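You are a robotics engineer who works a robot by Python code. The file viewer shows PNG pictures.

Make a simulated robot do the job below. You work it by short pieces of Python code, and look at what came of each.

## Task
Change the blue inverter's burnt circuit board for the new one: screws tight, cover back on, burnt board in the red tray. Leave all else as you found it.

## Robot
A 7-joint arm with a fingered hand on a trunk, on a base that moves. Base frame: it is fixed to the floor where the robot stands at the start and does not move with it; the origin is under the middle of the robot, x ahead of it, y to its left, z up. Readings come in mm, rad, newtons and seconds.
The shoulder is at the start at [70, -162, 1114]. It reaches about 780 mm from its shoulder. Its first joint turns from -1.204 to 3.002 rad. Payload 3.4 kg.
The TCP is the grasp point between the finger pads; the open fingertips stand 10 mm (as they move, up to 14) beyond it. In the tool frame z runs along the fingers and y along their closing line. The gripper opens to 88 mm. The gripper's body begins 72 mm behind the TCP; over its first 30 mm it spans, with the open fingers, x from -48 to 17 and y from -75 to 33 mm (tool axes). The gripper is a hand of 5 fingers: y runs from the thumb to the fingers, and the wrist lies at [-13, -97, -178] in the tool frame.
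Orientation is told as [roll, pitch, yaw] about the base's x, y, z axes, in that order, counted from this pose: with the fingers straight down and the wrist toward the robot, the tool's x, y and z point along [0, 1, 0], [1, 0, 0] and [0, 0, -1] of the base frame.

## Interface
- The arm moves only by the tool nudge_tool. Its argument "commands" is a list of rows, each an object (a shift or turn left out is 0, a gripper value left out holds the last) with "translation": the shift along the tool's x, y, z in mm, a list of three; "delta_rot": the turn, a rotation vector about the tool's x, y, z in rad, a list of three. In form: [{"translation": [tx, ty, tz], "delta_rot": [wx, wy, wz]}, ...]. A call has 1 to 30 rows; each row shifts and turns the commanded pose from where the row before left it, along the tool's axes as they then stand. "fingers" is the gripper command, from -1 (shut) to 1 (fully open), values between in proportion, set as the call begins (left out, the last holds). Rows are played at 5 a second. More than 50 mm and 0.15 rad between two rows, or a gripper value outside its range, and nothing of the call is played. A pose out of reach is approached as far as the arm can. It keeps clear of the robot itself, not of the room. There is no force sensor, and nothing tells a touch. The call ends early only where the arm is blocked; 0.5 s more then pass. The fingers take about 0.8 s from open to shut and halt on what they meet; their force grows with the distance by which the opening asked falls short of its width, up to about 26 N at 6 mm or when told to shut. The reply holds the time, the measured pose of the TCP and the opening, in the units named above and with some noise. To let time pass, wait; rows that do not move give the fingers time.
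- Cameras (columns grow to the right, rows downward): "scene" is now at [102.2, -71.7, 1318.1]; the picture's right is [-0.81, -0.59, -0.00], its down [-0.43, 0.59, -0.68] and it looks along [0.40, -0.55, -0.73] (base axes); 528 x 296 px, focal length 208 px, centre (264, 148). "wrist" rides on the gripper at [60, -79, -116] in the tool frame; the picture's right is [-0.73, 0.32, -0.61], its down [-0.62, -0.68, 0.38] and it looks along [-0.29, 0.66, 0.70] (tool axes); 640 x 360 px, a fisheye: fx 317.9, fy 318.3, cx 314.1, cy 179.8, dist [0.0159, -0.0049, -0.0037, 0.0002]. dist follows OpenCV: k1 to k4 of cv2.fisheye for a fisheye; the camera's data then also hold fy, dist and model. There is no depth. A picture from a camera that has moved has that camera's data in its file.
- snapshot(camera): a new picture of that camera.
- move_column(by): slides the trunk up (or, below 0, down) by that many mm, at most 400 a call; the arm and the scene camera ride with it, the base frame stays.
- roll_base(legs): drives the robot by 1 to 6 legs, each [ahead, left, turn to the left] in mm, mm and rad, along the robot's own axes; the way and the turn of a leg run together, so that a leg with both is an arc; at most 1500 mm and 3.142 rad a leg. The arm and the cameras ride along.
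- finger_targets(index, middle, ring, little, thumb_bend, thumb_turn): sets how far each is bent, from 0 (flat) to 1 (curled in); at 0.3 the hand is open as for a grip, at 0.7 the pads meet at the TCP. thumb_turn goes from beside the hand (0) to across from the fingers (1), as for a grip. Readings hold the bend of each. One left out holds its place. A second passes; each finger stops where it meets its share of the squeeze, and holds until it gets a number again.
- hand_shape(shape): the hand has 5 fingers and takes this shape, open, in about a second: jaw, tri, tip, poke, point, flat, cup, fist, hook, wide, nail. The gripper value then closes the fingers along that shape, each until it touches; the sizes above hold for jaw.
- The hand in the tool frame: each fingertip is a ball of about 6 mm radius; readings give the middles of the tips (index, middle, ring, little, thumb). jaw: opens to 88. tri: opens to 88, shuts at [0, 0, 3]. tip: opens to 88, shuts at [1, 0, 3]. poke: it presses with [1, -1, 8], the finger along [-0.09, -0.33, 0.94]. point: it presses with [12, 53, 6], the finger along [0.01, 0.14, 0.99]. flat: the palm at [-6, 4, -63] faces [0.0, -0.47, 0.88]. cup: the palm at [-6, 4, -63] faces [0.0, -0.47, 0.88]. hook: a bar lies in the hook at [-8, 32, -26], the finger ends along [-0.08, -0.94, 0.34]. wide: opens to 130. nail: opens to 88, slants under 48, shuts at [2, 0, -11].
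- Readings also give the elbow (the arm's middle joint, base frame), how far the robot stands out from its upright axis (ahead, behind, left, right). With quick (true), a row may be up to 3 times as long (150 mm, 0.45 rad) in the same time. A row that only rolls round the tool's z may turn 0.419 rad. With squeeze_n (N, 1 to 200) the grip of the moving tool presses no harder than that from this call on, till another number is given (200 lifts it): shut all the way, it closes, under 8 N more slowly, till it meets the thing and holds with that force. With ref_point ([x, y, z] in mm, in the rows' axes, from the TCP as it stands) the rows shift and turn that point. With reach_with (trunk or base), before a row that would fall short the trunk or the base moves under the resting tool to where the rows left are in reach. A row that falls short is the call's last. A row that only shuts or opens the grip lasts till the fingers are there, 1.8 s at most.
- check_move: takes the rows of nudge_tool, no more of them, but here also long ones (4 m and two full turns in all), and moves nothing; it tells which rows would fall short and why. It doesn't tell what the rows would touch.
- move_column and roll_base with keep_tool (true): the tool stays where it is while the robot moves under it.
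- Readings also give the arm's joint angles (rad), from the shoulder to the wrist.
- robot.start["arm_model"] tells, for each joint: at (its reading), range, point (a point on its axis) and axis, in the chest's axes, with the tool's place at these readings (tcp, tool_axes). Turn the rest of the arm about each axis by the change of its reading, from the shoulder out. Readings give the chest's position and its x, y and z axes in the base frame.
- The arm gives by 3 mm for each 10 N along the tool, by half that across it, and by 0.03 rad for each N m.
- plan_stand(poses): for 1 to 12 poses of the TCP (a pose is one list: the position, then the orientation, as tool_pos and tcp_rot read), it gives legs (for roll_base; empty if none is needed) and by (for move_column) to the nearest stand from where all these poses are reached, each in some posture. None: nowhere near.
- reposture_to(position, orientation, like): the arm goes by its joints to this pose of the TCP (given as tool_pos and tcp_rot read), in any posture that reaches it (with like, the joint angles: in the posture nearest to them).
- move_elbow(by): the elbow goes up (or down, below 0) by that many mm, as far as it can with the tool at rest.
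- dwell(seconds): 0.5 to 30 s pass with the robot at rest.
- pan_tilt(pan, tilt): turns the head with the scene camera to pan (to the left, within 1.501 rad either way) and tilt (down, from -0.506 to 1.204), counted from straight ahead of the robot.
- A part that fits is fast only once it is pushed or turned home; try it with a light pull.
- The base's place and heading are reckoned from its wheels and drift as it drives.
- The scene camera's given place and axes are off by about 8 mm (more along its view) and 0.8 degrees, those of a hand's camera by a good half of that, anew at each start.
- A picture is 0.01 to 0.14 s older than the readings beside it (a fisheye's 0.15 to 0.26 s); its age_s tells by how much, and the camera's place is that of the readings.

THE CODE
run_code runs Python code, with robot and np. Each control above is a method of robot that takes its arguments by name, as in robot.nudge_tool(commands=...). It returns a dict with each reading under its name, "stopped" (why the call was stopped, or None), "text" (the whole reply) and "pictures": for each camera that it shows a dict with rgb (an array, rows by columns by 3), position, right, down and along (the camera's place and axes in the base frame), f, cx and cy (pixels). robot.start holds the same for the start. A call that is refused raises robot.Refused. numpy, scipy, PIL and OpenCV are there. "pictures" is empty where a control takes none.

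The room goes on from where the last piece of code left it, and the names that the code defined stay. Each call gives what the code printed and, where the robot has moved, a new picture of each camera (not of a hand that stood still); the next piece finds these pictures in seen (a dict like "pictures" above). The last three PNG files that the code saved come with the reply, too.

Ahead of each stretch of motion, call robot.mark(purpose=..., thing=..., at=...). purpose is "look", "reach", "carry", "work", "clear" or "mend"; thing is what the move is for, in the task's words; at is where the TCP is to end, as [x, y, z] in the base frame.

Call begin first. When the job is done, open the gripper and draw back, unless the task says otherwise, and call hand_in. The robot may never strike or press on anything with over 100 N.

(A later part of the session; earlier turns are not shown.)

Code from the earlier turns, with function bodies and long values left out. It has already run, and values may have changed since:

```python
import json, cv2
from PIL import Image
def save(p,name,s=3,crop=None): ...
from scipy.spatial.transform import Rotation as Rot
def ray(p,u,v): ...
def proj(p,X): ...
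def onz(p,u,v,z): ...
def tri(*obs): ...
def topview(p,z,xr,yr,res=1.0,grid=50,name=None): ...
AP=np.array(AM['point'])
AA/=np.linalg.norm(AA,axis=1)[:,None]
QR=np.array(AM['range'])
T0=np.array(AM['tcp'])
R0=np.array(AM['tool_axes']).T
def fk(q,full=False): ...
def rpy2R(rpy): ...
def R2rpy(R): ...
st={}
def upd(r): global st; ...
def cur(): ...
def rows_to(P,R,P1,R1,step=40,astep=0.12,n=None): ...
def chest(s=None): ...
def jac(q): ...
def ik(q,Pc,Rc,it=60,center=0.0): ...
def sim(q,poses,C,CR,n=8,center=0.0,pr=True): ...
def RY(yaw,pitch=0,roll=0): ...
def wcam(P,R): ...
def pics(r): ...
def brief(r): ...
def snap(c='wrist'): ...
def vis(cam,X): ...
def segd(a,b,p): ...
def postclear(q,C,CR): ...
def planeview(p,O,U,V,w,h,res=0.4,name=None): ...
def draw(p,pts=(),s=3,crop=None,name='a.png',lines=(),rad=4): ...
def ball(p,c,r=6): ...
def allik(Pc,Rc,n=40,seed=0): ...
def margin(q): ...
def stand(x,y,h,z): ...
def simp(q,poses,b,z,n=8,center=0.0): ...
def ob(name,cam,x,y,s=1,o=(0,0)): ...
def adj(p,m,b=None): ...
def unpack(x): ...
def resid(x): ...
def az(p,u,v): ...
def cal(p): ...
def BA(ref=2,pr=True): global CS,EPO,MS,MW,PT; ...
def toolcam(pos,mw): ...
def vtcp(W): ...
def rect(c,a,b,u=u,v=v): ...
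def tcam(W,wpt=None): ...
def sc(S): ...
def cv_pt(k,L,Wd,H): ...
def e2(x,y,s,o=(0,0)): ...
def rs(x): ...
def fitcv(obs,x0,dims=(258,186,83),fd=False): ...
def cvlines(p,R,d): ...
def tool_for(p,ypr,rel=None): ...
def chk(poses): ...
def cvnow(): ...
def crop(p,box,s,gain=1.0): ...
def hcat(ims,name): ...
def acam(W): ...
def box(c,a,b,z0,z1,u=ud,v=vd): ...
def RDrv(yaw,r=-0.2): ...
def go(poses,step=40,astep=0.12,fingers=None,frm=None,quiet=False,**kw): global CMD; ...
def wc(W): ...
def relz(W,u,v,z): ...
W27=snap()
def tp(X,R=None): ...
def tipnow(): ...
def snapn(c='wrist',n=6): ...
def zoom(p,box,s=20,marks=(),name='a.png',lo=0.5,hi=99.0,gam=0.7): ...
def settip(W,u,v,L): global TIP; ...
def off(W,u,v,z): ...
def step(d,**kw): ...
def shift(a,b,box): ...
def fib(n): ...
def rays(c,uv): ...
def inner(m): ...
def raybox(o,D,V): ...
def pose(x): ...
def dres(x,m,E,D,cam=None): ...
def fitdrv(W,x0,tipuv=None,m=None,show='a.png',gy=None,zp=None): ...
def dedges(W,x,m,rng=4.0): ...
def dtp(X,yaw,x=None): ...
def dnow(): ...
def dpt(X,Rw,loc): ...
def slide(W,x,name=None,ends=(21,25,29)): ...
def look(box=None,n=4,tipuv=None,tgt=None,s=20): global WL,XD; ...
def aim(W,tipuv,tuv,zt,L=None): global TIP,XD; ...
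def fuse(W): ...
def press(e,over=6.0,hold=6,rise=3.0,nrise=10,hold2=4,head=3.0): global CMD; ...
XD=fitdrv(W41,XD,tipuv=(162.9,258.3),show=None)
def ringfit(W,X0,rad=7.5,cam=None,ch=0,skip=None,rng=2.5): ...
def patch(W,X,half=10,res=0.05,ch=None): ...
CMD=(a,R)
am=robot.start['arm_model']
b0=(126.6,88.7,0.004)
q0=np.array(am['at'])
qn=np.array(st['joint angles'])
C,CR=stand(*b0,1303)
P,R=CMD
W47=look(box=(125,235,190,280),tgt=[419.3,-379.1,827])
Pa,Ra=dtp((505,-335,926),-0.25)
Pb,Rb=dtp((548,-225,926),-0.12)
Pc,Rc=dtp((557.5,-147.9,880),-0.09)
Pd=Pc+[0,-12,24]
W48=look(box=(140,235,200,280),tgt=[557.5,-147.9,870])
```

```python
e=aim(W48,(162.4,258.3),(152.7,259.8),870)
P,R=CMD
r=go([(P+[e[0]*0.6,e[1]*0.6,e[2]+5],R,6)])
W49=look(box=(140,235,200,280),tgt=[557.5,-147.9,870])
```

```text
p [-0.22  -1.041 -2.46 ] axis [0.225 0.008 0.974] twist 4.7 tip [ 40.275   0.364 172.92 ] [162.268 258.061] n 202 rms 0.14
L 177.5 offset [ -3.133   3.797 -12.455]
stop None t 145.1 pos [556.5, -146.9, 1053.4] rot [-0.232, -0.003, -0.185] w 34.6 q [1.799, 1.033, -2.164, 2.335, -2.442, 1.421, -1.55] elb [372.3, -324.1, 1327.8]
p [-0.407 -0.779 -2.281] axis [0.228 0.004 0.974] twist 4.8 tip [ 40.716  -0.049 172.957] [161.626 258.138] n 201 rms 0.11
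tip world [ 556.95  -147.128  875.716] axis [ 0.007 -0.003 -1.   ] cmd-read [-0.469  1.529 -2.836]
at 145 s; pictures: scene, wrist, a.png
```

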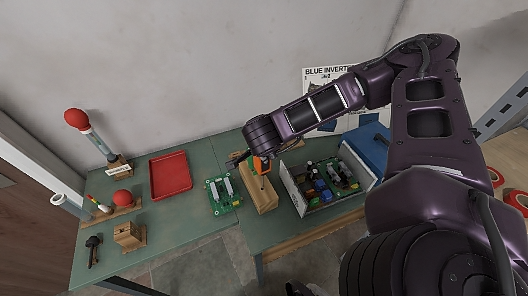

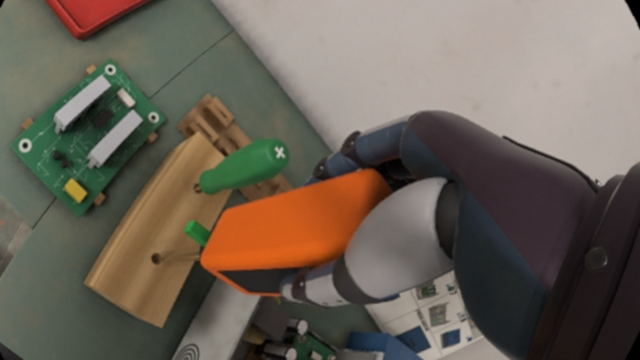

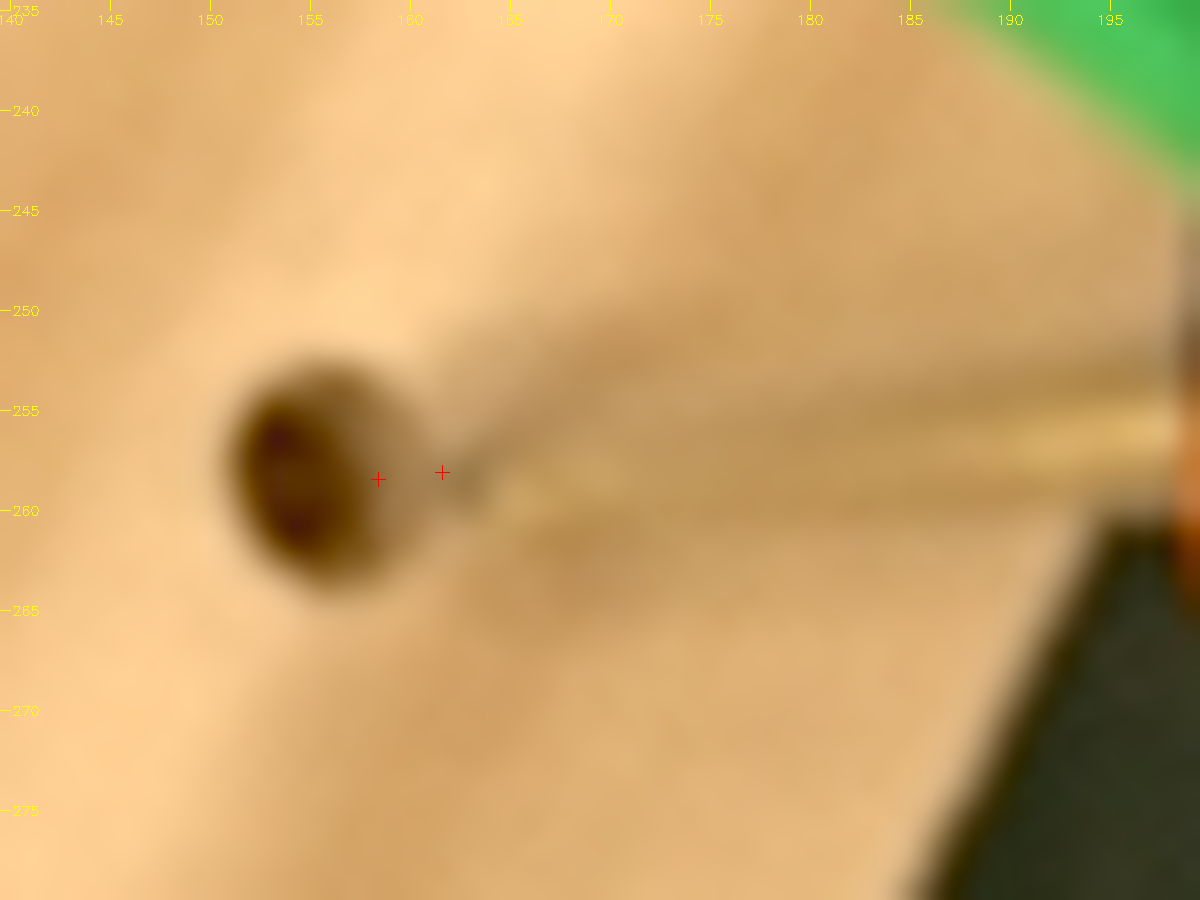

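```python
e=aim(fuse(W49),(162.3,258.2),(156.2,258.3),870)
for z in (866,868,870,872): print(z,onz(wc(W49),156.2,258.3,z),onz(wc(W48),152.7,259.8,z))
print(wc(W49)['position'],wc(W48)['position'])
for k in ['W26','W27']:
    W=globals()[k]; x=fitdrv(W,XD,show=None); x=fitdrv(W,x,show=None); p,Rd=pose(x); P,R=W['tcp']; print(k,P+R@(p+Rd@[0,0,180]),P+R@(p+Rd@[0,0,118]),(R@Rd)[:,2])
c=proj(wc(W27),[557.5,-147.9,870]); print(c); zoom(W27,(135,235,195,280),16,[c]);
```

```text
read [ 556.5 -146.9 1053.4] cam [ 557.541 -147.656 1053.419] cmd [ 556.031 -145.371 1050.564]
p [-0.262 -0.989 -2.426] axis [0.225 0.007 0.974] twist 4.7 tip [ 40.304   0.344 172.938] [162.226 258.063] n 201 rms 0.11
L 177.6 offset [-1.847  3.656 -4.891]
866 [ 557.443 -147.232  866.   ] [ 558.602 -149.036  866.   ]
868 [ 557.019 -146.55   868.   ] [ 558.198 -148.374  868.   ]
870 [ 556.594 -145.868  870.   ] [ 557.793 -147.713  870.   ]
872 [ 556.17  -145.187  872.   ] [ 557.389 -147.051  872.   ]
[ 497.112  -50.277 1150.387] [ 499.712  -52.674 1157.336]
p [ 0.739 -1.56  -3.115] axis [0.173 0.01  0.985] twist 2.0 tip [ 31.871   0.164 174.164] [169.361 263.969] n 201 rms 0.11
p [ 0.739 -1.559 -3.115] axis [0.173 0.01  0.985] twist 2.0 tip [ 31.873   0.161 174.163] [169.358 263.969] n 201 rms 0.11
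W26 [ 555.795 -145.428  810.055] [ 555.37  -145.632  872.054] [ 0.007  0.003 -1.   ]
p [ 0.648 -1.456 -2.703] axis [0.174 0.019 0.985] twist 3.0 tip [ 31.934   1.964 174.524] [170.234 262.415] n 202 rms 0.1
p [ 0.645 -1.448 -2.689] axis [0.174 0.019 0.985] twist 3.0 tip [ 31.933   1.959 174.538] [170.23  262.422] n 202 rms 0.1
W27 [ 557.137 -145.911  899.174] [ 556.005 -146.112  961.163] [ 0.018  0.003 -1.   ]
[159.257 264.753]
at 145 s; pictures: a.png
```

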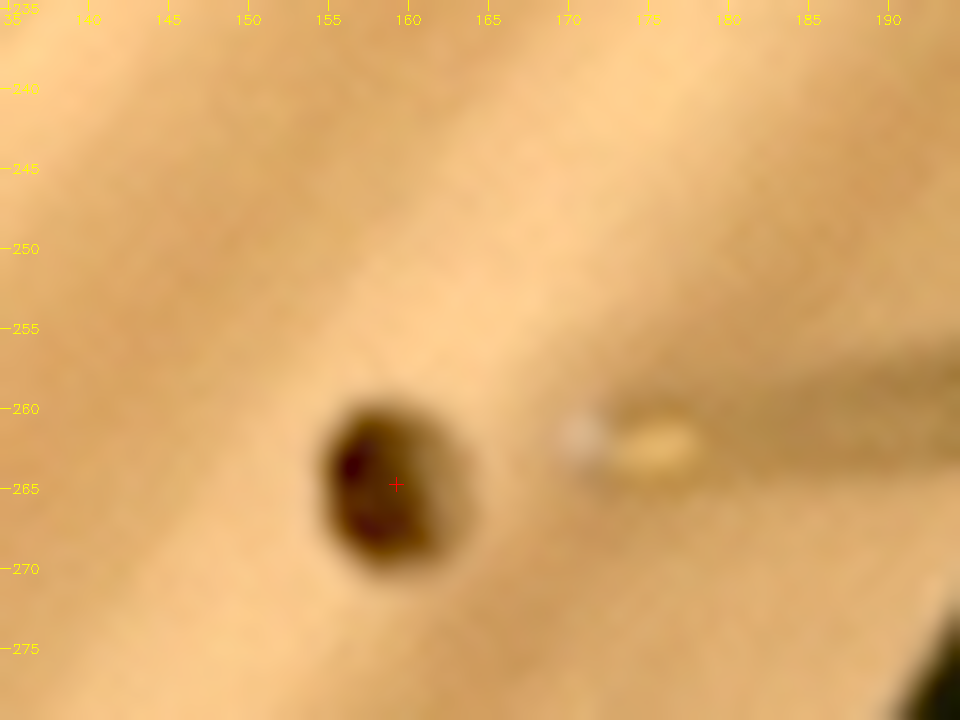

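```python
P,R=CMD
r=go([(P+[-1.5,2.9,-2],R,3),(P+[-1.5,2.9,-12],R,3.5)])
W50=look(box=(140,235,200,280),tgt=[557.5,-147.9,870])
```

```text
stop None t 146.6 pos [554.8, -144.7, 1040.2] rot [-0.232, -0.003, -0.187] w 34.6 q [1.763, 1.007, -2.19, 2.325, -2.489, 1.414, -1.504] elb [381.3, -318.5, 1325.3]
p [-0.509 -0.575 -2.064] axis [0.23  0.001 0.973] twist 4.8 tip [ 40.953  -0.312 173.095] [161.231 258.238] n 202 rms 0.12
tip world [ 555.028 -144.685  862.326] axis [ 0.004 -0.    -1.   ] cmd-read [-0.269  2.229 -1.636]
at 147 s; pictures: scene, wrist, a.png
```

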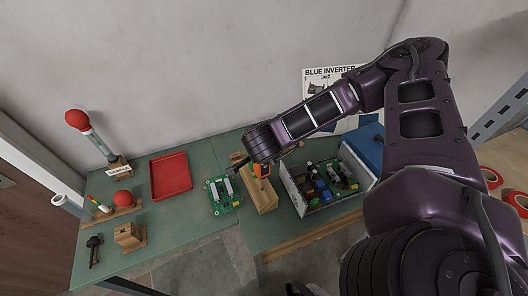

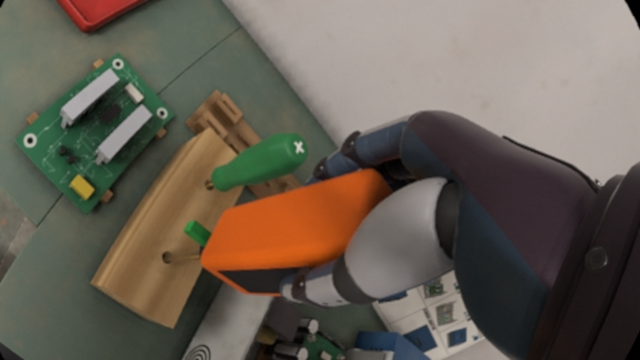

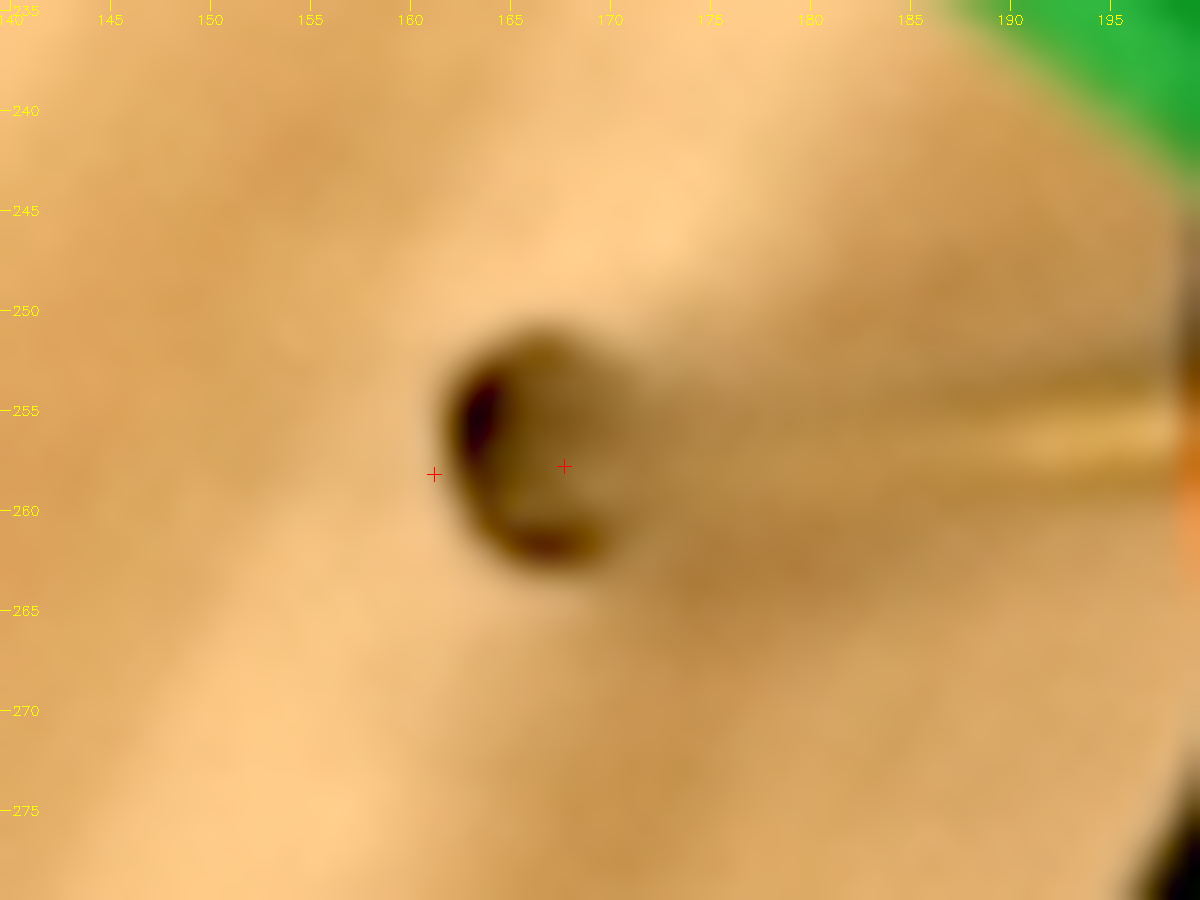

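```python
P,R=CMD
r=go([(P+[0.3,-0.3,-44],R,12),(P+[0.3,-0.3,-52.5],R,4.5)])
W51=look(box=(170,215,240,280),s=14)
XDrel=XD.copy()
if abs((CMD[0]-cur()[0])[2])<4.5:
    robot.mark(purpose="clear", thing="power driver", at=[540,-65,985])
    r=upd(robot.finger_targets(index=0.36,middle=0.36,thumb_bend=0.4)); print(r['fingertips'],r['bend'],r['time_s'])
    W52=snapn(n=4); x=fitdrv(W52,XD,show='b.png'); x=fitdrv(W52,x,show='b.png'); p,Rd=pose(x); P,R=cur(); print('slide axis point',P+R@(p+Rd@[0,0,75]),(R@Rd))
```

```text
stop None t 148.2 pos [555.8, -143.6, 988.8] rot [-0.234, -0.003, -0.185] w 34.6 q [1.613, 0.958, -2.22, 2.236, -2.634, 1.363, -1.424] elb [394.5, -309.8, 1296.5]
p [-0.456 -0.636 -1.996] axis [0.228 0.003 0.974] twist 4.5 tip [ 40.665  -0.163 173.244] [161.543 258.326] n 202 rms 0.14
tip world [ 556.051 -144.271  810.849] axis [ 0.005 -0.004 -1.   ] cmd-read [-0.969  0.829 -2.736]
[[5.9, 43.8, 3.0], [-9.9, 43.7, 3.4], [-23.3, 43.9, 0.1], [-35.7, 41.7, -13.1], [-6.5, -39.2, 1.7]] [0.36, 0.36, 0.36, 0.38, 0.41, 1.0] 149.4
p [-2.627  3.045  0.348] axis [ 0.246 -0.021  0.969] twist 4.7 tip [ 41.566  -0.741 174.797] [160.073 258.527] n 198 rms 0.13
p [-2.632  3.056  0.363] axis [ 0.246 -0.021  0.969] twist 4.7 tip [ 41.572  -0.751 174.809] [160.059 258.534] n 198 rms 0.13
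slide axis point [ 556.874 -145.866  913.686] [[ 0.105  0.994 -0.015]
 [ 0.994 -0.105  0.017]
 [ 0.016 -0.017 -1.   ]]
at 149 s; pictures: scene, wrist, a.png, b.png
```

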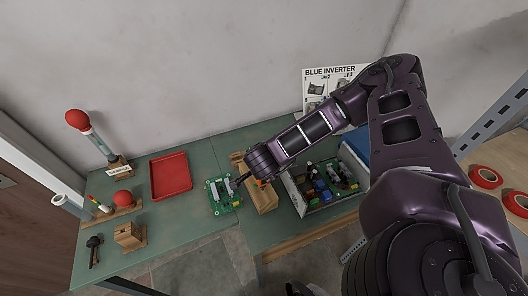

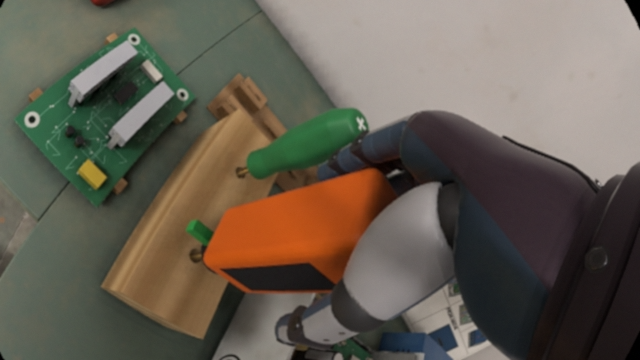

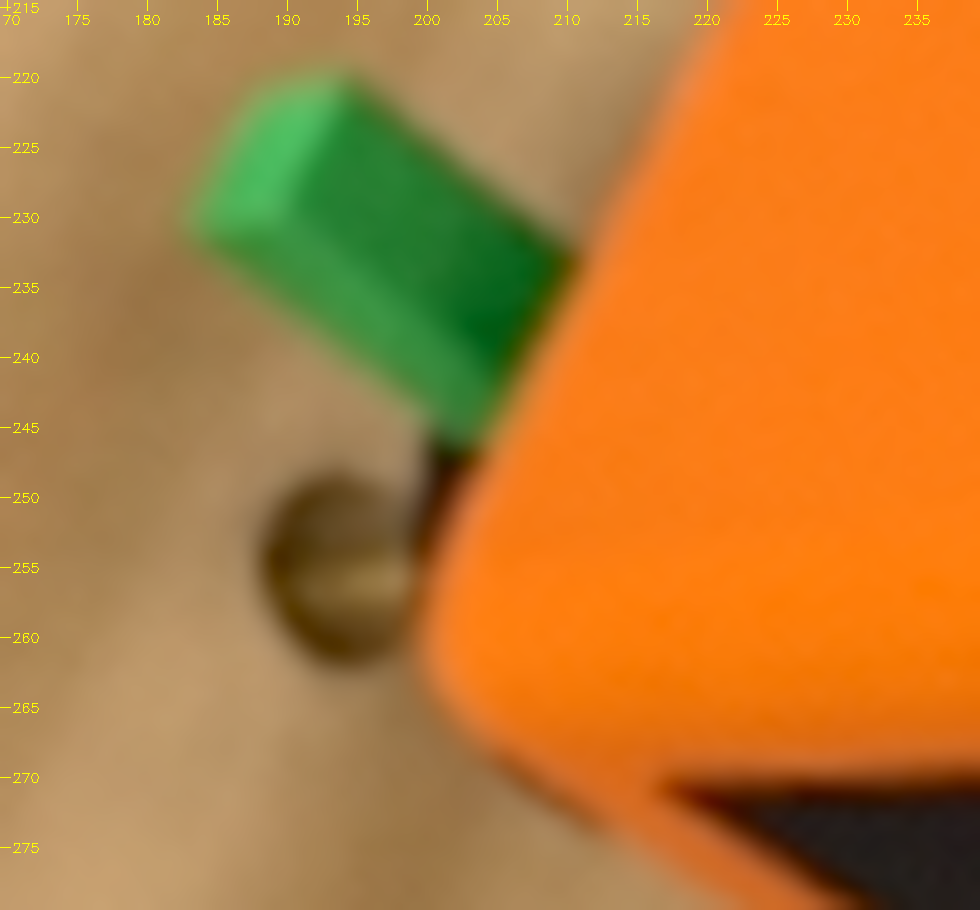

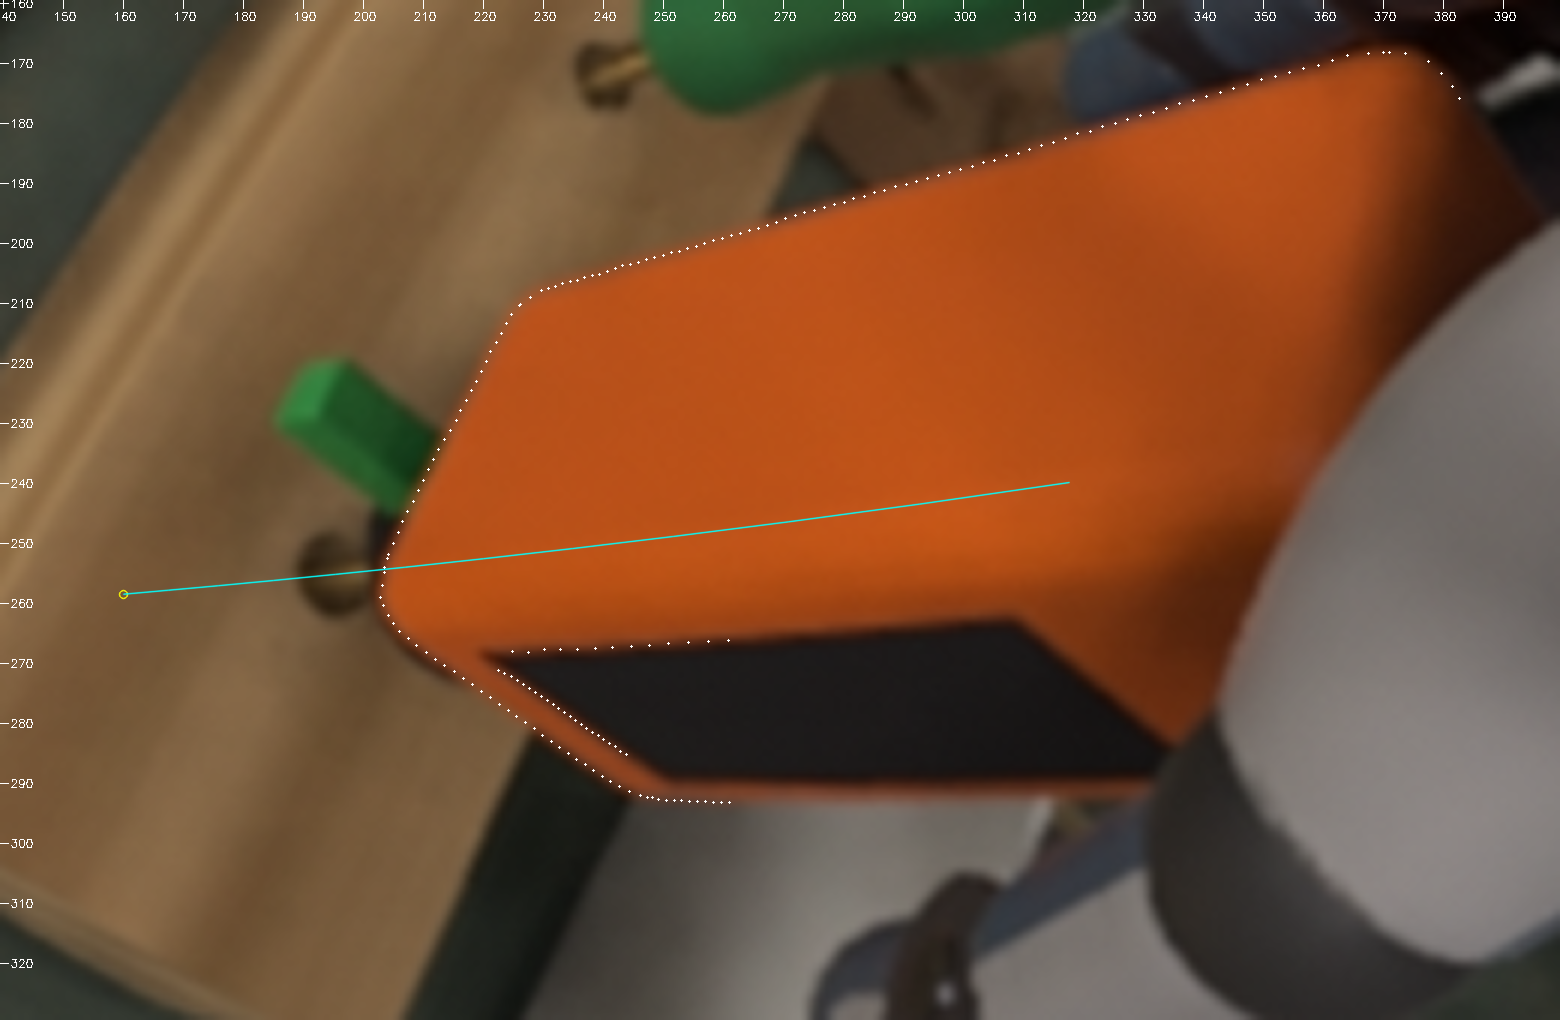

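```python
XDs=x.copy(); slide(W52,XDs,'a.png',ends=(21,30))
P,R=cur(); p,Rd=pose(XDs); DP=P+R@p; DR=R@Rd
E=DP+DR@[30,0,75]; nS=DR[:,0].copy(); print(E,nS)
def sdbox(Q,c,Rb,h):
    d=np.abs((Q-c)@Rb)-h; return np.linalg.norm(np.maximum(d,0),axis=-1)+np.minimum(d.max(-1),0)
def seg(a,b,r,n=5): return [(*(np.array(a,float)+(np.array(b,float)-a)*t),r) for t in np.linspace(0,1,n)]
def handpts(tips,curl=()):
    H=[]; mcp=[(8,24,-55),(-8,24,-55),(-23,22,-57),(-38,15,-62)]
    for i in range(4):
        m=np.array(mcp[i],float)
        if i in curl: H+=seg(m,m+[0,-20,35],9.5)+seg(m+[0,-20,35],m+[0,-40,18],8)
        else:
            t=np.array(tips[i],float); d=t-m; L=np.linalg.norm(d); n_=np.array([0,d[2],-d[1]])/L; b=np.sqrt(max(38**2-L**2/4,0))*0.7
            k=(m+t)/2+n_*b; H+=seg(m,k,9.5)+seg(k,t,7)
    t=np.array(tips[4],float); k=np.array([t[0],(t[1]-35)/2-10,-32]); H+=seg((0,-30,-72),k,12)+seg(k,t,7.5)
    for xx in (-36,-15,6): H+=seg((xx,20,-60),(xx,-65,-108),12,8)
    H+=[(60,-79,-116,22),(70,-95,-135,22),(-13,-97,-178,45),(-13,-80,-140,35)]
    return np.array(H)
def place(H,P,R): return H[:,:3]@R.T+P
def path(P0,R0_,poses,n=10):
    out=[]
    for ps in poses:
        w=Rot.from_matrix(R0_.T@ps[1]).as_rotvec()
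        out+=[(P0+(np.array(ps[0])-P0)*t,R0_@Rot.from_rotvec(w*t).as_matrix()) for t in np.linspace(0,1,n+1)[1:]]; P0,R0_=np.array(ps[0],float),ps[1]
    return out
Rz=lambda a:Rot.from_euler('z',a).as_matrix()
OB={'drv':(DP+DR@[0,0,13],DR,np.array([20.6,20.6,53])),'slide':(DP+DR@[4.5,0,75],DR,np.array([25.5,4,3.5])),
    'blk':(np.array([603,-152,835.]),Rz(-0.155),np.array([100,34,35])),'man':(np.array([641,-154,935.]),np.eye(3),np.array([15,15,62])),
    'lpl':(np.array([513.5,-242,851.5]),Rz(-0.19),np.array([95,5,51.5]))}
def clear(H,pp,obs):
    for k,o in obs.items():
        d=np.array([(sdbox(place(H,*q),*o)-H[:,3]) for q in pp]); i,j=np.unravel_index(d.argmin(),d.shape); print('  ',k,round(d.min(),1),'at step',i,'pt',H[j].round())
Rp=RY(-0.85,-0.5,-0.05); print(Rp@[0,0,1])
IT=np.array([5,49,2.]); Ppre=E+nS*(6+16)-Rp@IT
poses=[(CMD[0]+nS*72+[-3,0,0],CMD[1]),(Ppre+nS*18+[0,0,25],RY(-0.6,-0.3,-0.12)),(Ppre,Rp)]
print(poses[1][0],Ppre)
clear(handpts(st['fingertips']),path(*CMD,poses),OB)
clear(handpts([IT,0,0,0,(0,-50,1)],(1,2,3)),path(Ppre,Rp,[(Ppre-nS*15,Rp)]),OB)
chk(poses+[(Ppre-nS*28,Rp)])
```

```text
[ 560.03  -116.036  914.153] [0.105 0.994 0.016]
[ 0.278 -0.393 -0.876]
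[531.47  -46.377 918.256] [529.576 -64.275 892.976]
   drv -0.9 at step 1 pt [ -8.  30. -49.  10.]
   slide 9.7 at step 29 pt [-10.  44.   3.   7.]
   blk 35.2 at step 29 pt [-10.  44.   3.   7.]
   man 17.0 at step 0 pt [  6.  46. -14.   7.]
   lpl 115.9 at step 0 pt [-23.  44.   0.   7.]
   drv 11.7 at step 9 pt [ 5. 49.  2.  7.]
   slide -0.0 at step 9 pt [ 5. 49.  2.  7.]
   blk 37.3 at step 9 pt [ 5. 49.  2.  7.]
   man 64.8 at step 9 pt [ 5. 49.  2.  7.]
   lpl 127.9 at step 9 pt [ 5. 49.  2.  7.]
would fall short: row 3, 4, 5, 6, 7, 8 (row 3: joint 3, 6 at its end (1 is at the shoulder); short by 4.0 mm and 0.017 rad; another posture of the arm reaches the last pose; with reach_with the robot looks for a place from which the rows are in reach)
fingertips at the last pose, as now bent (base frame): [[557.0, -119.0, 909.0], [545.0, -129.0, 910.0], [534.0, -136.0, 913.0], [519.0, -138.0, 924.0], [499.0, -72.0, 871.0]]
at 149 s; pictures: scene, wrist, a.png
```

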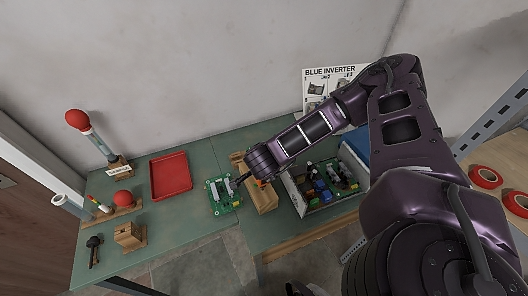

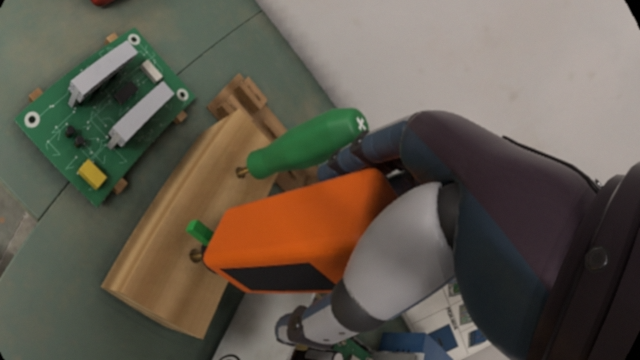

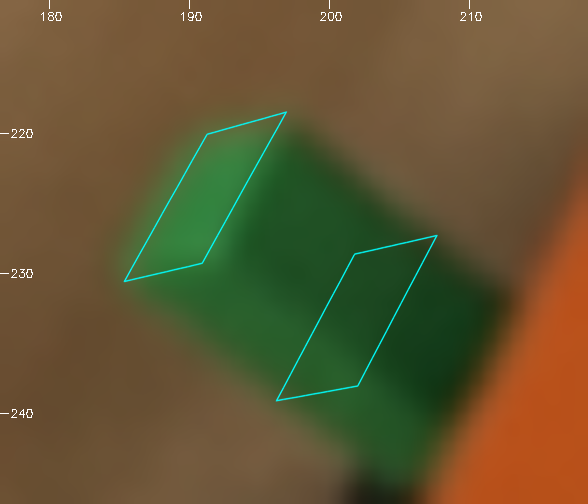

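```python
def rotm(a,t):
    K=np.array([[0,-a[2],a[1]],[a[2],0,-a[0]],[-a[1],a[0],0]]); return np.eye(3)+np.sin(t)[:,None,None]*K+(1-np.cos(t))[:,None,None]*(K@K)
def fkb(Q):
    n=len(Q); R=np.tile(np.eye(3),(n,1,1)); t=np.zeros((n,3)); pts=[];axs=[]
    for i in range(7):
        pts.append(R@AP[i]+t); axs.append(R@AA[i]); Ri=rotm(AA[i]/np.linalg.norm(AA[i]),Q[:,i]-q0[i]); ti=AP[i]-Ri@AP[i]
        t=np.einsum('nij,nj->ni',R,ti)+t; R=R@Ri
    return R@T0+t,R@R0,np.stack(pts,1),np.stack(axs,1)
rng_=np.random.default_rng(0); SEED=QR[:,0]+rng_.random((400,7))*(QR[:,1]-QR[:,0]); SEED[:,3]=np.clip(SEED[:,3],0.5,2.3)
def sols(P,R,b,cz,seed=SEED,it=45):
    C,CR=stand(*b,cz); Pc=CR.T@(np.array(P,float)-C); Rc=CR.T@R; Q=seed.copy()
    for k in range(it):
        p,Rr,pts,axs=fkb(Q); e=np.c_[(Pc-p)/300,Rot.from_matrix(Rc@Rr.transpose(0,2,1)).as_rotvec()]
        J=np.concatenate([np.cross(axs,p[:,None]-pts)/300,axs],2).transpose(0,2,1)
        en=np.linalg.norm(e,axis=1,keepdims=True); e=e*np.minimum(1,0.5/np.maximum(en,1e-9))
        Q=Q+np.einsum('nji,nj->ni',J,np.linalg.solve(J@J.transpose(0,2,1)+2e-3*np.eye(6),e[...,None])[...,0])
        Q=np.clip(Q,QR[:,0],QR[:,1])
    k=en[:,0]<2e-3; Q=Q[k]; W_=pts[k]@CR.T+C
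    return Q,W_,np.minimum(Q-QR[:,0],QR[:,1]-Q).min(1)
def feas(nm,P,R,b=None,cz=1303,full=False):
    b=b or b0; Q,W_,m=sols(P,R,b,cz)
    if not len(Q): print(nm,cz,'none'); return
    for lab,k in (('same',(Q[:,4]<0)&(Q[:,6]<0.8)&(Q[:,0]>0.3)&(Q[:,2]<0)&(Q[:,5]>-0.2)),('other',None)):
        if k is None: k=~k0
        else: k0=k
        if not k.any(): print(nm,cz,lab,'-'); continue
        if lab=='other' and not full: continue
        i=np.where(k)[0][m[k].argmax()]; C,CR=stand(*b,cz)
        print(nm,cz,lab,'margin',m[i].round(2),'q',Q[i].round(2),'elb',W_[i,3].round(),'z range',W_[k,3,2].min().round(),W_[k,3,2].max().round(),'post',round(postclear(Q[i],C,CR)))
for cz in (1303,1150):
  for yw,pt,rl in [(-0.85,-0.5,-0.05),(-0.5,-0.6,0),(-0.3,-0.65,0),(-0.2,-0.7,-0.2),(-0.2,-0.7,0.2),(-0.5,-0.6,0.3)]:
    Rp=RY(yw,pt,rl); feas(f'poke {yw,pt,rl}',E+nS*12-Rp@IT,Rp,cz=cz,full=True)
```

```text
poke (-0.85, -0.5, -0.05) 1303 same -
poke (-0.85, -0.5, -0.05) 1303 other margin 0.22 q [-0.22 -0.18 -0.26  1.85 -1.29 -1.19  1.21] elb [ 157.   -8. 1002.] z range 994.0 1022.0 post 453
poke (-0.5, -0.6, 0) 1303 same -
poke (-0.5, -0.6, 0) 1303 other margin 0.48 q [-0.38  0.08 -0.27  1.97  1.99  0.84 -1.89] elb [ 108.  -88. 1006.] z range 1006.0 1030.0 post 453
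poke (-0.3, -0.65, 0) 1303 same -
poke (-0.3, -0.65, 0) 1303 other margin 0.54 q [-0.42  0.26 -0.28  1.97  2.02  0.68 -1.79] elb [  99. -143. 1018.] z range 1014.0 1073.0 post 412
poke (-0.2, -0.7, -0.2) 1303 same -
poke (-0.2, -0.7, -0.2) 1303 other margin 0.6 q [-0.41  0.2  -0.29  1.92  1.84  0.7  -1.82] elb [  99. -124. 1013.] z range 1012.0 1054.0 post 428
poke (-0.2, -0.7, 0.2) 1303 same -
poke (-0.2, -0.7, 0.2) 1303 other margin 0.61 q [-0.49  0.23 -0.06  1.91  2.01  0.18 -1.64] elb [  81. -142. 1024.] z range 1014.0 1130.0 post 395
poke (-0.5, -0.6, 0.3) 1303 same -
poke (-0.5, -0.6, 0.3) 1303 other margin 0.54 q [-0.46  0.16 -0.16  1.98  2.13  0.51 -1.71] elb [  87. -117. 1017.] z range 1015.0 1085.0 post 431
poke (-0.85, -0.5, -0.05) 1150 same -
poke (-0.85, -0.5, -0.05) 1150 other margin 0.04 q [-0.11 -0.36 -0.3   2.29 -1.27 -1.35  0.61] elb [191.  45. 862.] z range 857.0 867.0 post 453
poke (-0.5, -0.6, 0) 1150 same -
poke (-0.5, -0.6, 0) 1150 other margin 0.03 q [-0.34 -0.33 -0.09  2.49  2.42  0.91 -2.86] elb [126.  31. 866.] z range 845.0 873.0 post 453
poke (-0.3, -0.65, 0) 1150 none
poke (-0.2, -0.7, -0.2) 1150 same -
poke (-0.2, -0.7, -0.2) 1150 other margin 0.03 q [-0.4  -0.03 -0.13  2.48  2.47  0.83 -2.78] elb [101. -60. 855.] z range 854.0 891.0 post 453
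poke (-0.2, -0.7, 0.2) 1150 same -
poke (-0.2, -0.7, 0.2) 1150 other margin 0.03 q [-0.43  0.7  -0.23  2.48  2.59  0.84 -1.93] elb [ 123. -267.  921.] z range 858.0 1047.0 post 293
poke (-0.5, -0.6, 0.3) 1150 none
at 149 s; pictures: none, as the robot has not moved
```

```python
def feas2(nm,P,R,b=None,cz=1303):
    b=b or b0; Q,W_,m=sols(P,R,b,cz); C,CR=stand(*b,cz); out=[]
    if not len(Q): print(nm,cz,'none'); return
    lab=np.array([('U' if q[2]<-1.2 else 'D' if q[2]<1.2 else 'X')+('+' if q[5]>0 else '-')+('n' if q[4]<0 else 'p') for q in Q])
    for l in sorted(set(lab)):
        if l[0]=='X': continue
        k=lab==l; i=np.where(k)[0][m[k].argmax()]
        out.append(f"{l} m{m[i]:.2f} q{np.round(Q[i],1).tolist()} e{W_[i,3].round().astype(int).tolist()}")
    print(nm,cz,'\n      '+'\n      '.join(out))
for cz in (1200,1300):
    for nm,P_,R_ in [('FL',(419,-379,835),RY(-0.19)),('BL',(552,-404,835),RY(-0.5)),('BR',(536,-484,835),RY(0.05,0,-0.55)),('nFL',(590,17,822),RY(-0.15)),('nBL',(724,-4,822),RY(-0.45)),('old',(477,-431,850),RY(-1.76)),('new',(651,-33,838),RY(-1.72)),('mid',(440,-170,930),RY(-0.17))]:
        feas2(nm,P_,R_,cz=cz)
```

```text
FL 1200 
      D+n m0.12 q[-1.0, 1.0, 0.7, 1.9, -2.2, 0.6, -2.9] e[77, -340, 1102]
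      D+p m0.60 q[-0.6, 1.9, -0.8, 1.9, 2.2, 0.5, -0.2] e[263, -366, 1269]
      D-n m0.60 q[0.1, 1.8, -1.2, 1.9, -0.6, -0.3, 2.4] e[205, -378, 1248]
      D-p m0.44 q[-0.7, 0.7, 0.7, 1.9, 1.0, -1.0, -0.0] e[72, -292, 1021]
      U+n m0.30 q[1.5, 1.9, -2.3, 1.9, -2.5, 0.3, -2.2] e[124, -373, 1186]
      U+p m0.24 q[0.2, 1.8, -1.2, 1.9, 2.6, 0.3, -0.8] e[200, -378, 1245]
      U-n m0.60 q[0.1, 1.8, -1.2, 1.9, -0.6, -0.3, 2.4] e[203, -378, 1247]
      U-p m0.60 q[0.8, 1.8, -1.8, 1.9, 0.0, -0.2, 1.7] e[164, -379, 1223]
BL 1200 
      D+n m0.47 q[-0.1, 1.3, -0.3, 1.6, -2.4, 0.7, -2.2] e[219, -369, 1115]
      D+p m0.03 q[-1.1, 2.2, -0.2, 1.6, 2.8, 0.4, -0.0] e[380, -315, 1257]
      D-n m0.06 q[-1.1, 2.1, -0.1, 1.6, -0.2, -0.3, 2.7] e[356, -333, 1251]
      D-p m0.82 q[0.6, 1.5, -1.1, 1.6, 0.7, -0.6, 1.2] e[240, -375, 1155]
      U+n m0.44 q[0.6, 1.5, -1.2, 1.6, -2.4, 0.6, -2.0] e[241, -375, 1157]
      U-p m0.86 q[1.0, 1.5, -1.6, 1.6, 0.7, -0.6, 1.3] e[248, -375, 1166]
BR 1200 
      D+n m0.27 q[-0.1, 0.7, 0.5, 1.5, -2.6, 0.9, 2.5] e[205, -281, 972]
      D-p m1.00 q[0.5, 1.5, -1.2, 1.5, 0.3, -0.4, 0.8] e[233, -376, 1158]
      U-p m1.01 q[0.8, 1.5, -1.5, 1.5, 0.3, -0.4, 0.9] e[238, -377, 1164]
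nFL 1200 
      D+p m0.00 q[0.1, -0.3, -0.1, 2.0, 2.8, 1.4, -3.0] e[247, 10, 905]
      D-n m0.05 q[0.1, -0.3, -0.0, 2.0, -0.4, -1.4, 0.0] e[245, 34, 912]
      U+n m0.24 q[1.5, 0.4, -2.3, 2.0, -2.6, 1.2, -0.9] e[487, -177, 1174]
      U-p m0.24 q[1.5, 0.4, -2.3, 2.0, 0.5, -1.2, 2.2] e[486, -179, 1173]
nBL 1200 
      D+n m0.00 q[0.9, 0.3, -1.1, 1.3, -2.9, 1.4, -1.8] e[437, -149, 1020]
      D+p m0.13 q[0.5, -0.3, 0.0, 1.3, 2.6, 1.3, -2.6] e[373, 10, 958]
      D-n m0.14 q[0.5, -0.3, 0.0, 1.3, -0.5, -1.3, 0.5] e[373, 6, 957]
      D-p m0.04 q[0.9, 0.4, -1.2, 1.3, 0.3, -1.4, 1.4] e[441, -152, 1028]
      U+n m0.39 q[1.5, 0.3, -2.2, 1.3, -2.3, 1.0, -1.2] e[496, -138, 1154]
      U-p m0.38 q[1.5, 0.3, -2.1, 1.3, 0.9, -1.0, 1.9] e[495, -141, 1149]
old 1200 
      D+n m0.10 q[-1.1, 2.1, 0.0, 1.7, -2.0, 0.9, -0.6] e[349, -336, 1254]
      D+p m0.10 q[0.7, -0.0, 1.2, 1.7, 2.2, 1.3, -2.7] e[398, -93, 966]
      D-n m0.12 q[0.7, -0.0, 1.2, 1.7, -0.9, -1.3, 0.4] e[403, -90, 969]
      D-p m0.08 q[-1.1, 2.0, 0.1, 1.7, 1.1, -1.0, 2.5] e[330, -348, 1241]
      U+n m0.10 q[1.8, 1.4, -2.5, 1.7, -2.2, 1.3, -0.8] e[284, -369, 1196]
      U-p m0.12 q[1.7, 1.4, -2.4, 1.7, 0.9, -1.3, 2.4] e[282, -369, 1193]
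new 1200 
      U+n m0.06 q[1.6, 0.0, -2.5, 1.1, -1.4, 1.4, -0.4] e[507, -65, 1191]
      U-p m0.05 q[1.6, 0.0, -2.5, 1.1, 1.8, -1.4, 2.7] e[507, -66, 1191]
mid 1200 none
FL 1300 
      D+n m0.38 q[-0.8, 1.1, 0.1, 1.6, -2.4, 0.3, -2.6] e[122, -348, 1181]
      D+p m0.44 q[0.0, 1.5, -1.2, 1.6, 2.4, 0.3, -0.7] e[210, -377, 1251]
      D-n m0.73 q[-0.4, 1.5, -0.7, 1.6, -0.6, -0.3, 2.3] e[199, -377, 1245]
      D-p m0.62 q[-0.5, 0.6, 0.5, 1.6, 0.9, -0.8, -0.3] e[93, -259, 1076]
      U+p m0.53 q[0.8, 1.5, -2.0, 1.6, 2.3, 0.4, -0.6] e[226, -377, 1257]
      U-n m0.57 q[0.1, 1.5, -1.2, 1.6, -0.7, -0.3, 2.4] e[212, -377, 1251]
BL 1300 
      D+n m0.34 q[0.1, 1.0, -0.4, 1.3, -2.5, 0.6, -2.3] e[232, -333, 1137]
      D-p m0.99 q[0.5, 1.2, -1.2, 1.3, 0.5, -0.4, 1.3] e[267, -352, 1189]
      U+n m0.23 q[0.5, 1.2, -1.2, 1.3, -2.6, 0.4, -1.8] e[268, -352, 1190]
      U-n m0.12 q[1.3, 1.1, -2.4, 1.3, -0.0, -0.3, 2.3] e[333, -343, 1241]
      U-p m1.03 q[0.7, 1.2, -1.5, 1.3, 0.4, -0.4, 1.5] e[282, -354, 1204]
BR 1300 
      D+n m0.30 q[-0.0, 0.7, 0.3, 1.1, -2.6, 0.6, 2.4] e[222, -270, 1064]
      D-n m1.09 q[0.4, 1.2, -1.2, 1.1, -0.1, -0.3, 1.1] e[261, -351, 1182]
      D-p m1.09 q[0.3, 1.2, -1.1, 1.1, 0.0, -0.3, 1.0] e[255, -349, 1176]
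      U+p m0.18 q[1.0, 1.2, -2.2, 1.1, 2.7, 0.4, -1.2] e[307, -348, 1215]
      U-n m1.09 q[0.6, 1.2, -1.5, 1.1, -0.2, -0.3, 1.4] e[274, -352, 1193]
nFL 1300 
      D+p m0.04 q[0.0, -0.1, -0.2, 1.6, 2.8, 1.1, -2.7] e[236, -38, 994]
      D-n m0.30 q[0.0, -0.1, -0.3, 1.6, -0.3, -1.1, 0.4] e[238, -48, 994]
      D-p m0.18 q[0.5, 0.5, -1.2, 1.6, 0.0, -1.2, 1.3] e[348, -193, 1058]
      U+n m0.09 q[1.3, 0.3, -2.4, 1.6, -2.8, 1.0, -0.8] e[483, -144, 1206]
      U-p m0.32 q[1.2, 0.4, -2.2, 1.6, 0.3, -1.1, 2.1] e[467, -168, 1182]
nBL 1300 
      D+p m0.21 q[0.5, -0.2, -0.0, 0.9, 2.6, 0.9, -2.4] e[377, -12, 1055]
      D-n m0.38 q[0.6, -0.0, -0.4, 0.9, -0.3, -1.0, 1.0] e[388, -54, 1057]
      D-p m0.35 q[0.8, 0.2, -1.2, 0.9, 0.2, -1.1, 1.4] e[427, -108, 1096]
      U+n m0.46 q[1.2, 0.2, -2.1, 0.9, -2.4, 0.9, -1.3] e[475, -102, 1168]
      U-p m0.52 q[1.2, 0.2, -2.0, 0.9, 0.7, -0.9, 1.8] e[473, -104, 1164]
old 1300 
      D+n m0.13 q[0.5, 1.2, -1.2, 1.4, -2.5, 1.3, -0.9] e[275, -349, 1188]
      D+p m0.32 q[0.5, 0.0, 1.2, 1.4, 2.3, 1.1, -2.4] e[364, -100, 1040]
      D-n m0.29 q[0.5, 0.0, 1.1, 1.4, -0.9, -1.1, 0.7] e[358, -103, 1037]
      D-p m0.13 q[0.5, 1.2, -1.2, 1.4, 0.7, -1.3, 2.3] e[275, -350, 1188]
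      U+n m0.36 q[1.2, 1.2, -2.2, 1.4, -2.2, 1.1, -0.7] e[327, -346, 1239]
      U-p m0.27 q[1.0, 1.2, -1.9, 1.4, 0.8, -1.1, 2.4] e[308, -350, 1223]
new 1300 
      U+n m0.09 q[1.3, -0.0, -2.5, 0.7, -1.5, 1.3, -0.5] e[484, -38, 1189]
      U-p m0.05 q[1.3, -0.1, -2.5, 0.7, 1.7, -1.3, 2.6] e[485, -35, 1191]
mid 1300 
      D+n m0.00 q[-0.4, 0.3, 0.3, 2.4, -2.9, 1.4, -3.0] e[95, -157, 1020]
      D-p m0.10 q[-0.5, 0.5, 0.2, 2.4, 0.3, -1.3, 0.4] e[92, -214, 1045]
      U-n m0.10 q[0.9, 1.4, -1.8, 2.4, -0.0, -1.1, 1.8] e[253, -371, 1246]
      U-p m0.10 q[0.4, 1.4, -1.3, 2.4, 0.0, -1.1, 1.6] e[233, -371, 1230]
at 149 s; pictures: none, as the robot has not moved
```

```python
Wn=snapn(n=10); cam=wc(Wn); ims=[]
NB={}
for nm,X0 in [('FL',(590,16.6,813.5)),('BL',(724.5,-3.6,813.5)),('BR',(712.7,-83.1,813.5))]:
    X,r_,uv,m,n=ringfit(Wn,X0,rng=4.5); NB[nm]=X; print(nm,X,r_,uv,m,n)
    o,tn=patch(Wn,X); g=np.clip(o*1.2,0,255).astype(np.uint8); g=np.ascontiguousarray(g)
    for rr in (2.5,3,7): cv2.circle(g,(200,200),int(rr*20),(255,0,0),1)
    ims.append(g)
    a=np.linspace(-9,9,37); print(np.round(o[::10,200,0]).astype(int))
Image.fromarray(np.hstack(ims)).save('a.png')
t1=topview(wc(W47),813,(640,800),(-480,-150),res=0.25,grid=50); Image.fromarray(np.clip(t1*1.5,0,255).astype(np.uint8)).save('b.png')
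draw(cam,[],6,(0,20,220,215),'c.png');
```

```text
FL [590.395  16.897 813.5  ] 7.07113078184989 [ 31.662 119.052] 0.06116959632262686 48
[ 52  52  53  57  68  90 120 150 172 182 184 178 160 130  93  59  36  25  23  25  26  24  23  28  44  74 111 145 170 181 183 180 169 150 122  92  70  57  53
  52]
BL [724.825  -3.114 813.5  ] 7.068940146552519 [133.651  38.852] 0.040998893455610474 42
[ 54  54  55  61  73  92 116 141 160 172 176 172 160 141 115  88  63  45  35  29  28  29  36  48  67  93 120 145 162 172 174 170 158 141 119  98  80  68  62
  59]
BR [712.649 -82.992 813.5  ] 7.168580115644125 [182.188  94.172] 0.1381440141550283 48
[ 48  48  50  55  67  86 108 130 149 161 166 162 150 130 105  78  53  35  24  18  18  22  30  44  64  88 113 136 153 163 164 158 145 127 105  85  68  58  53
  52]
at 149 s; pictures: a.png, b.png, c.png
```

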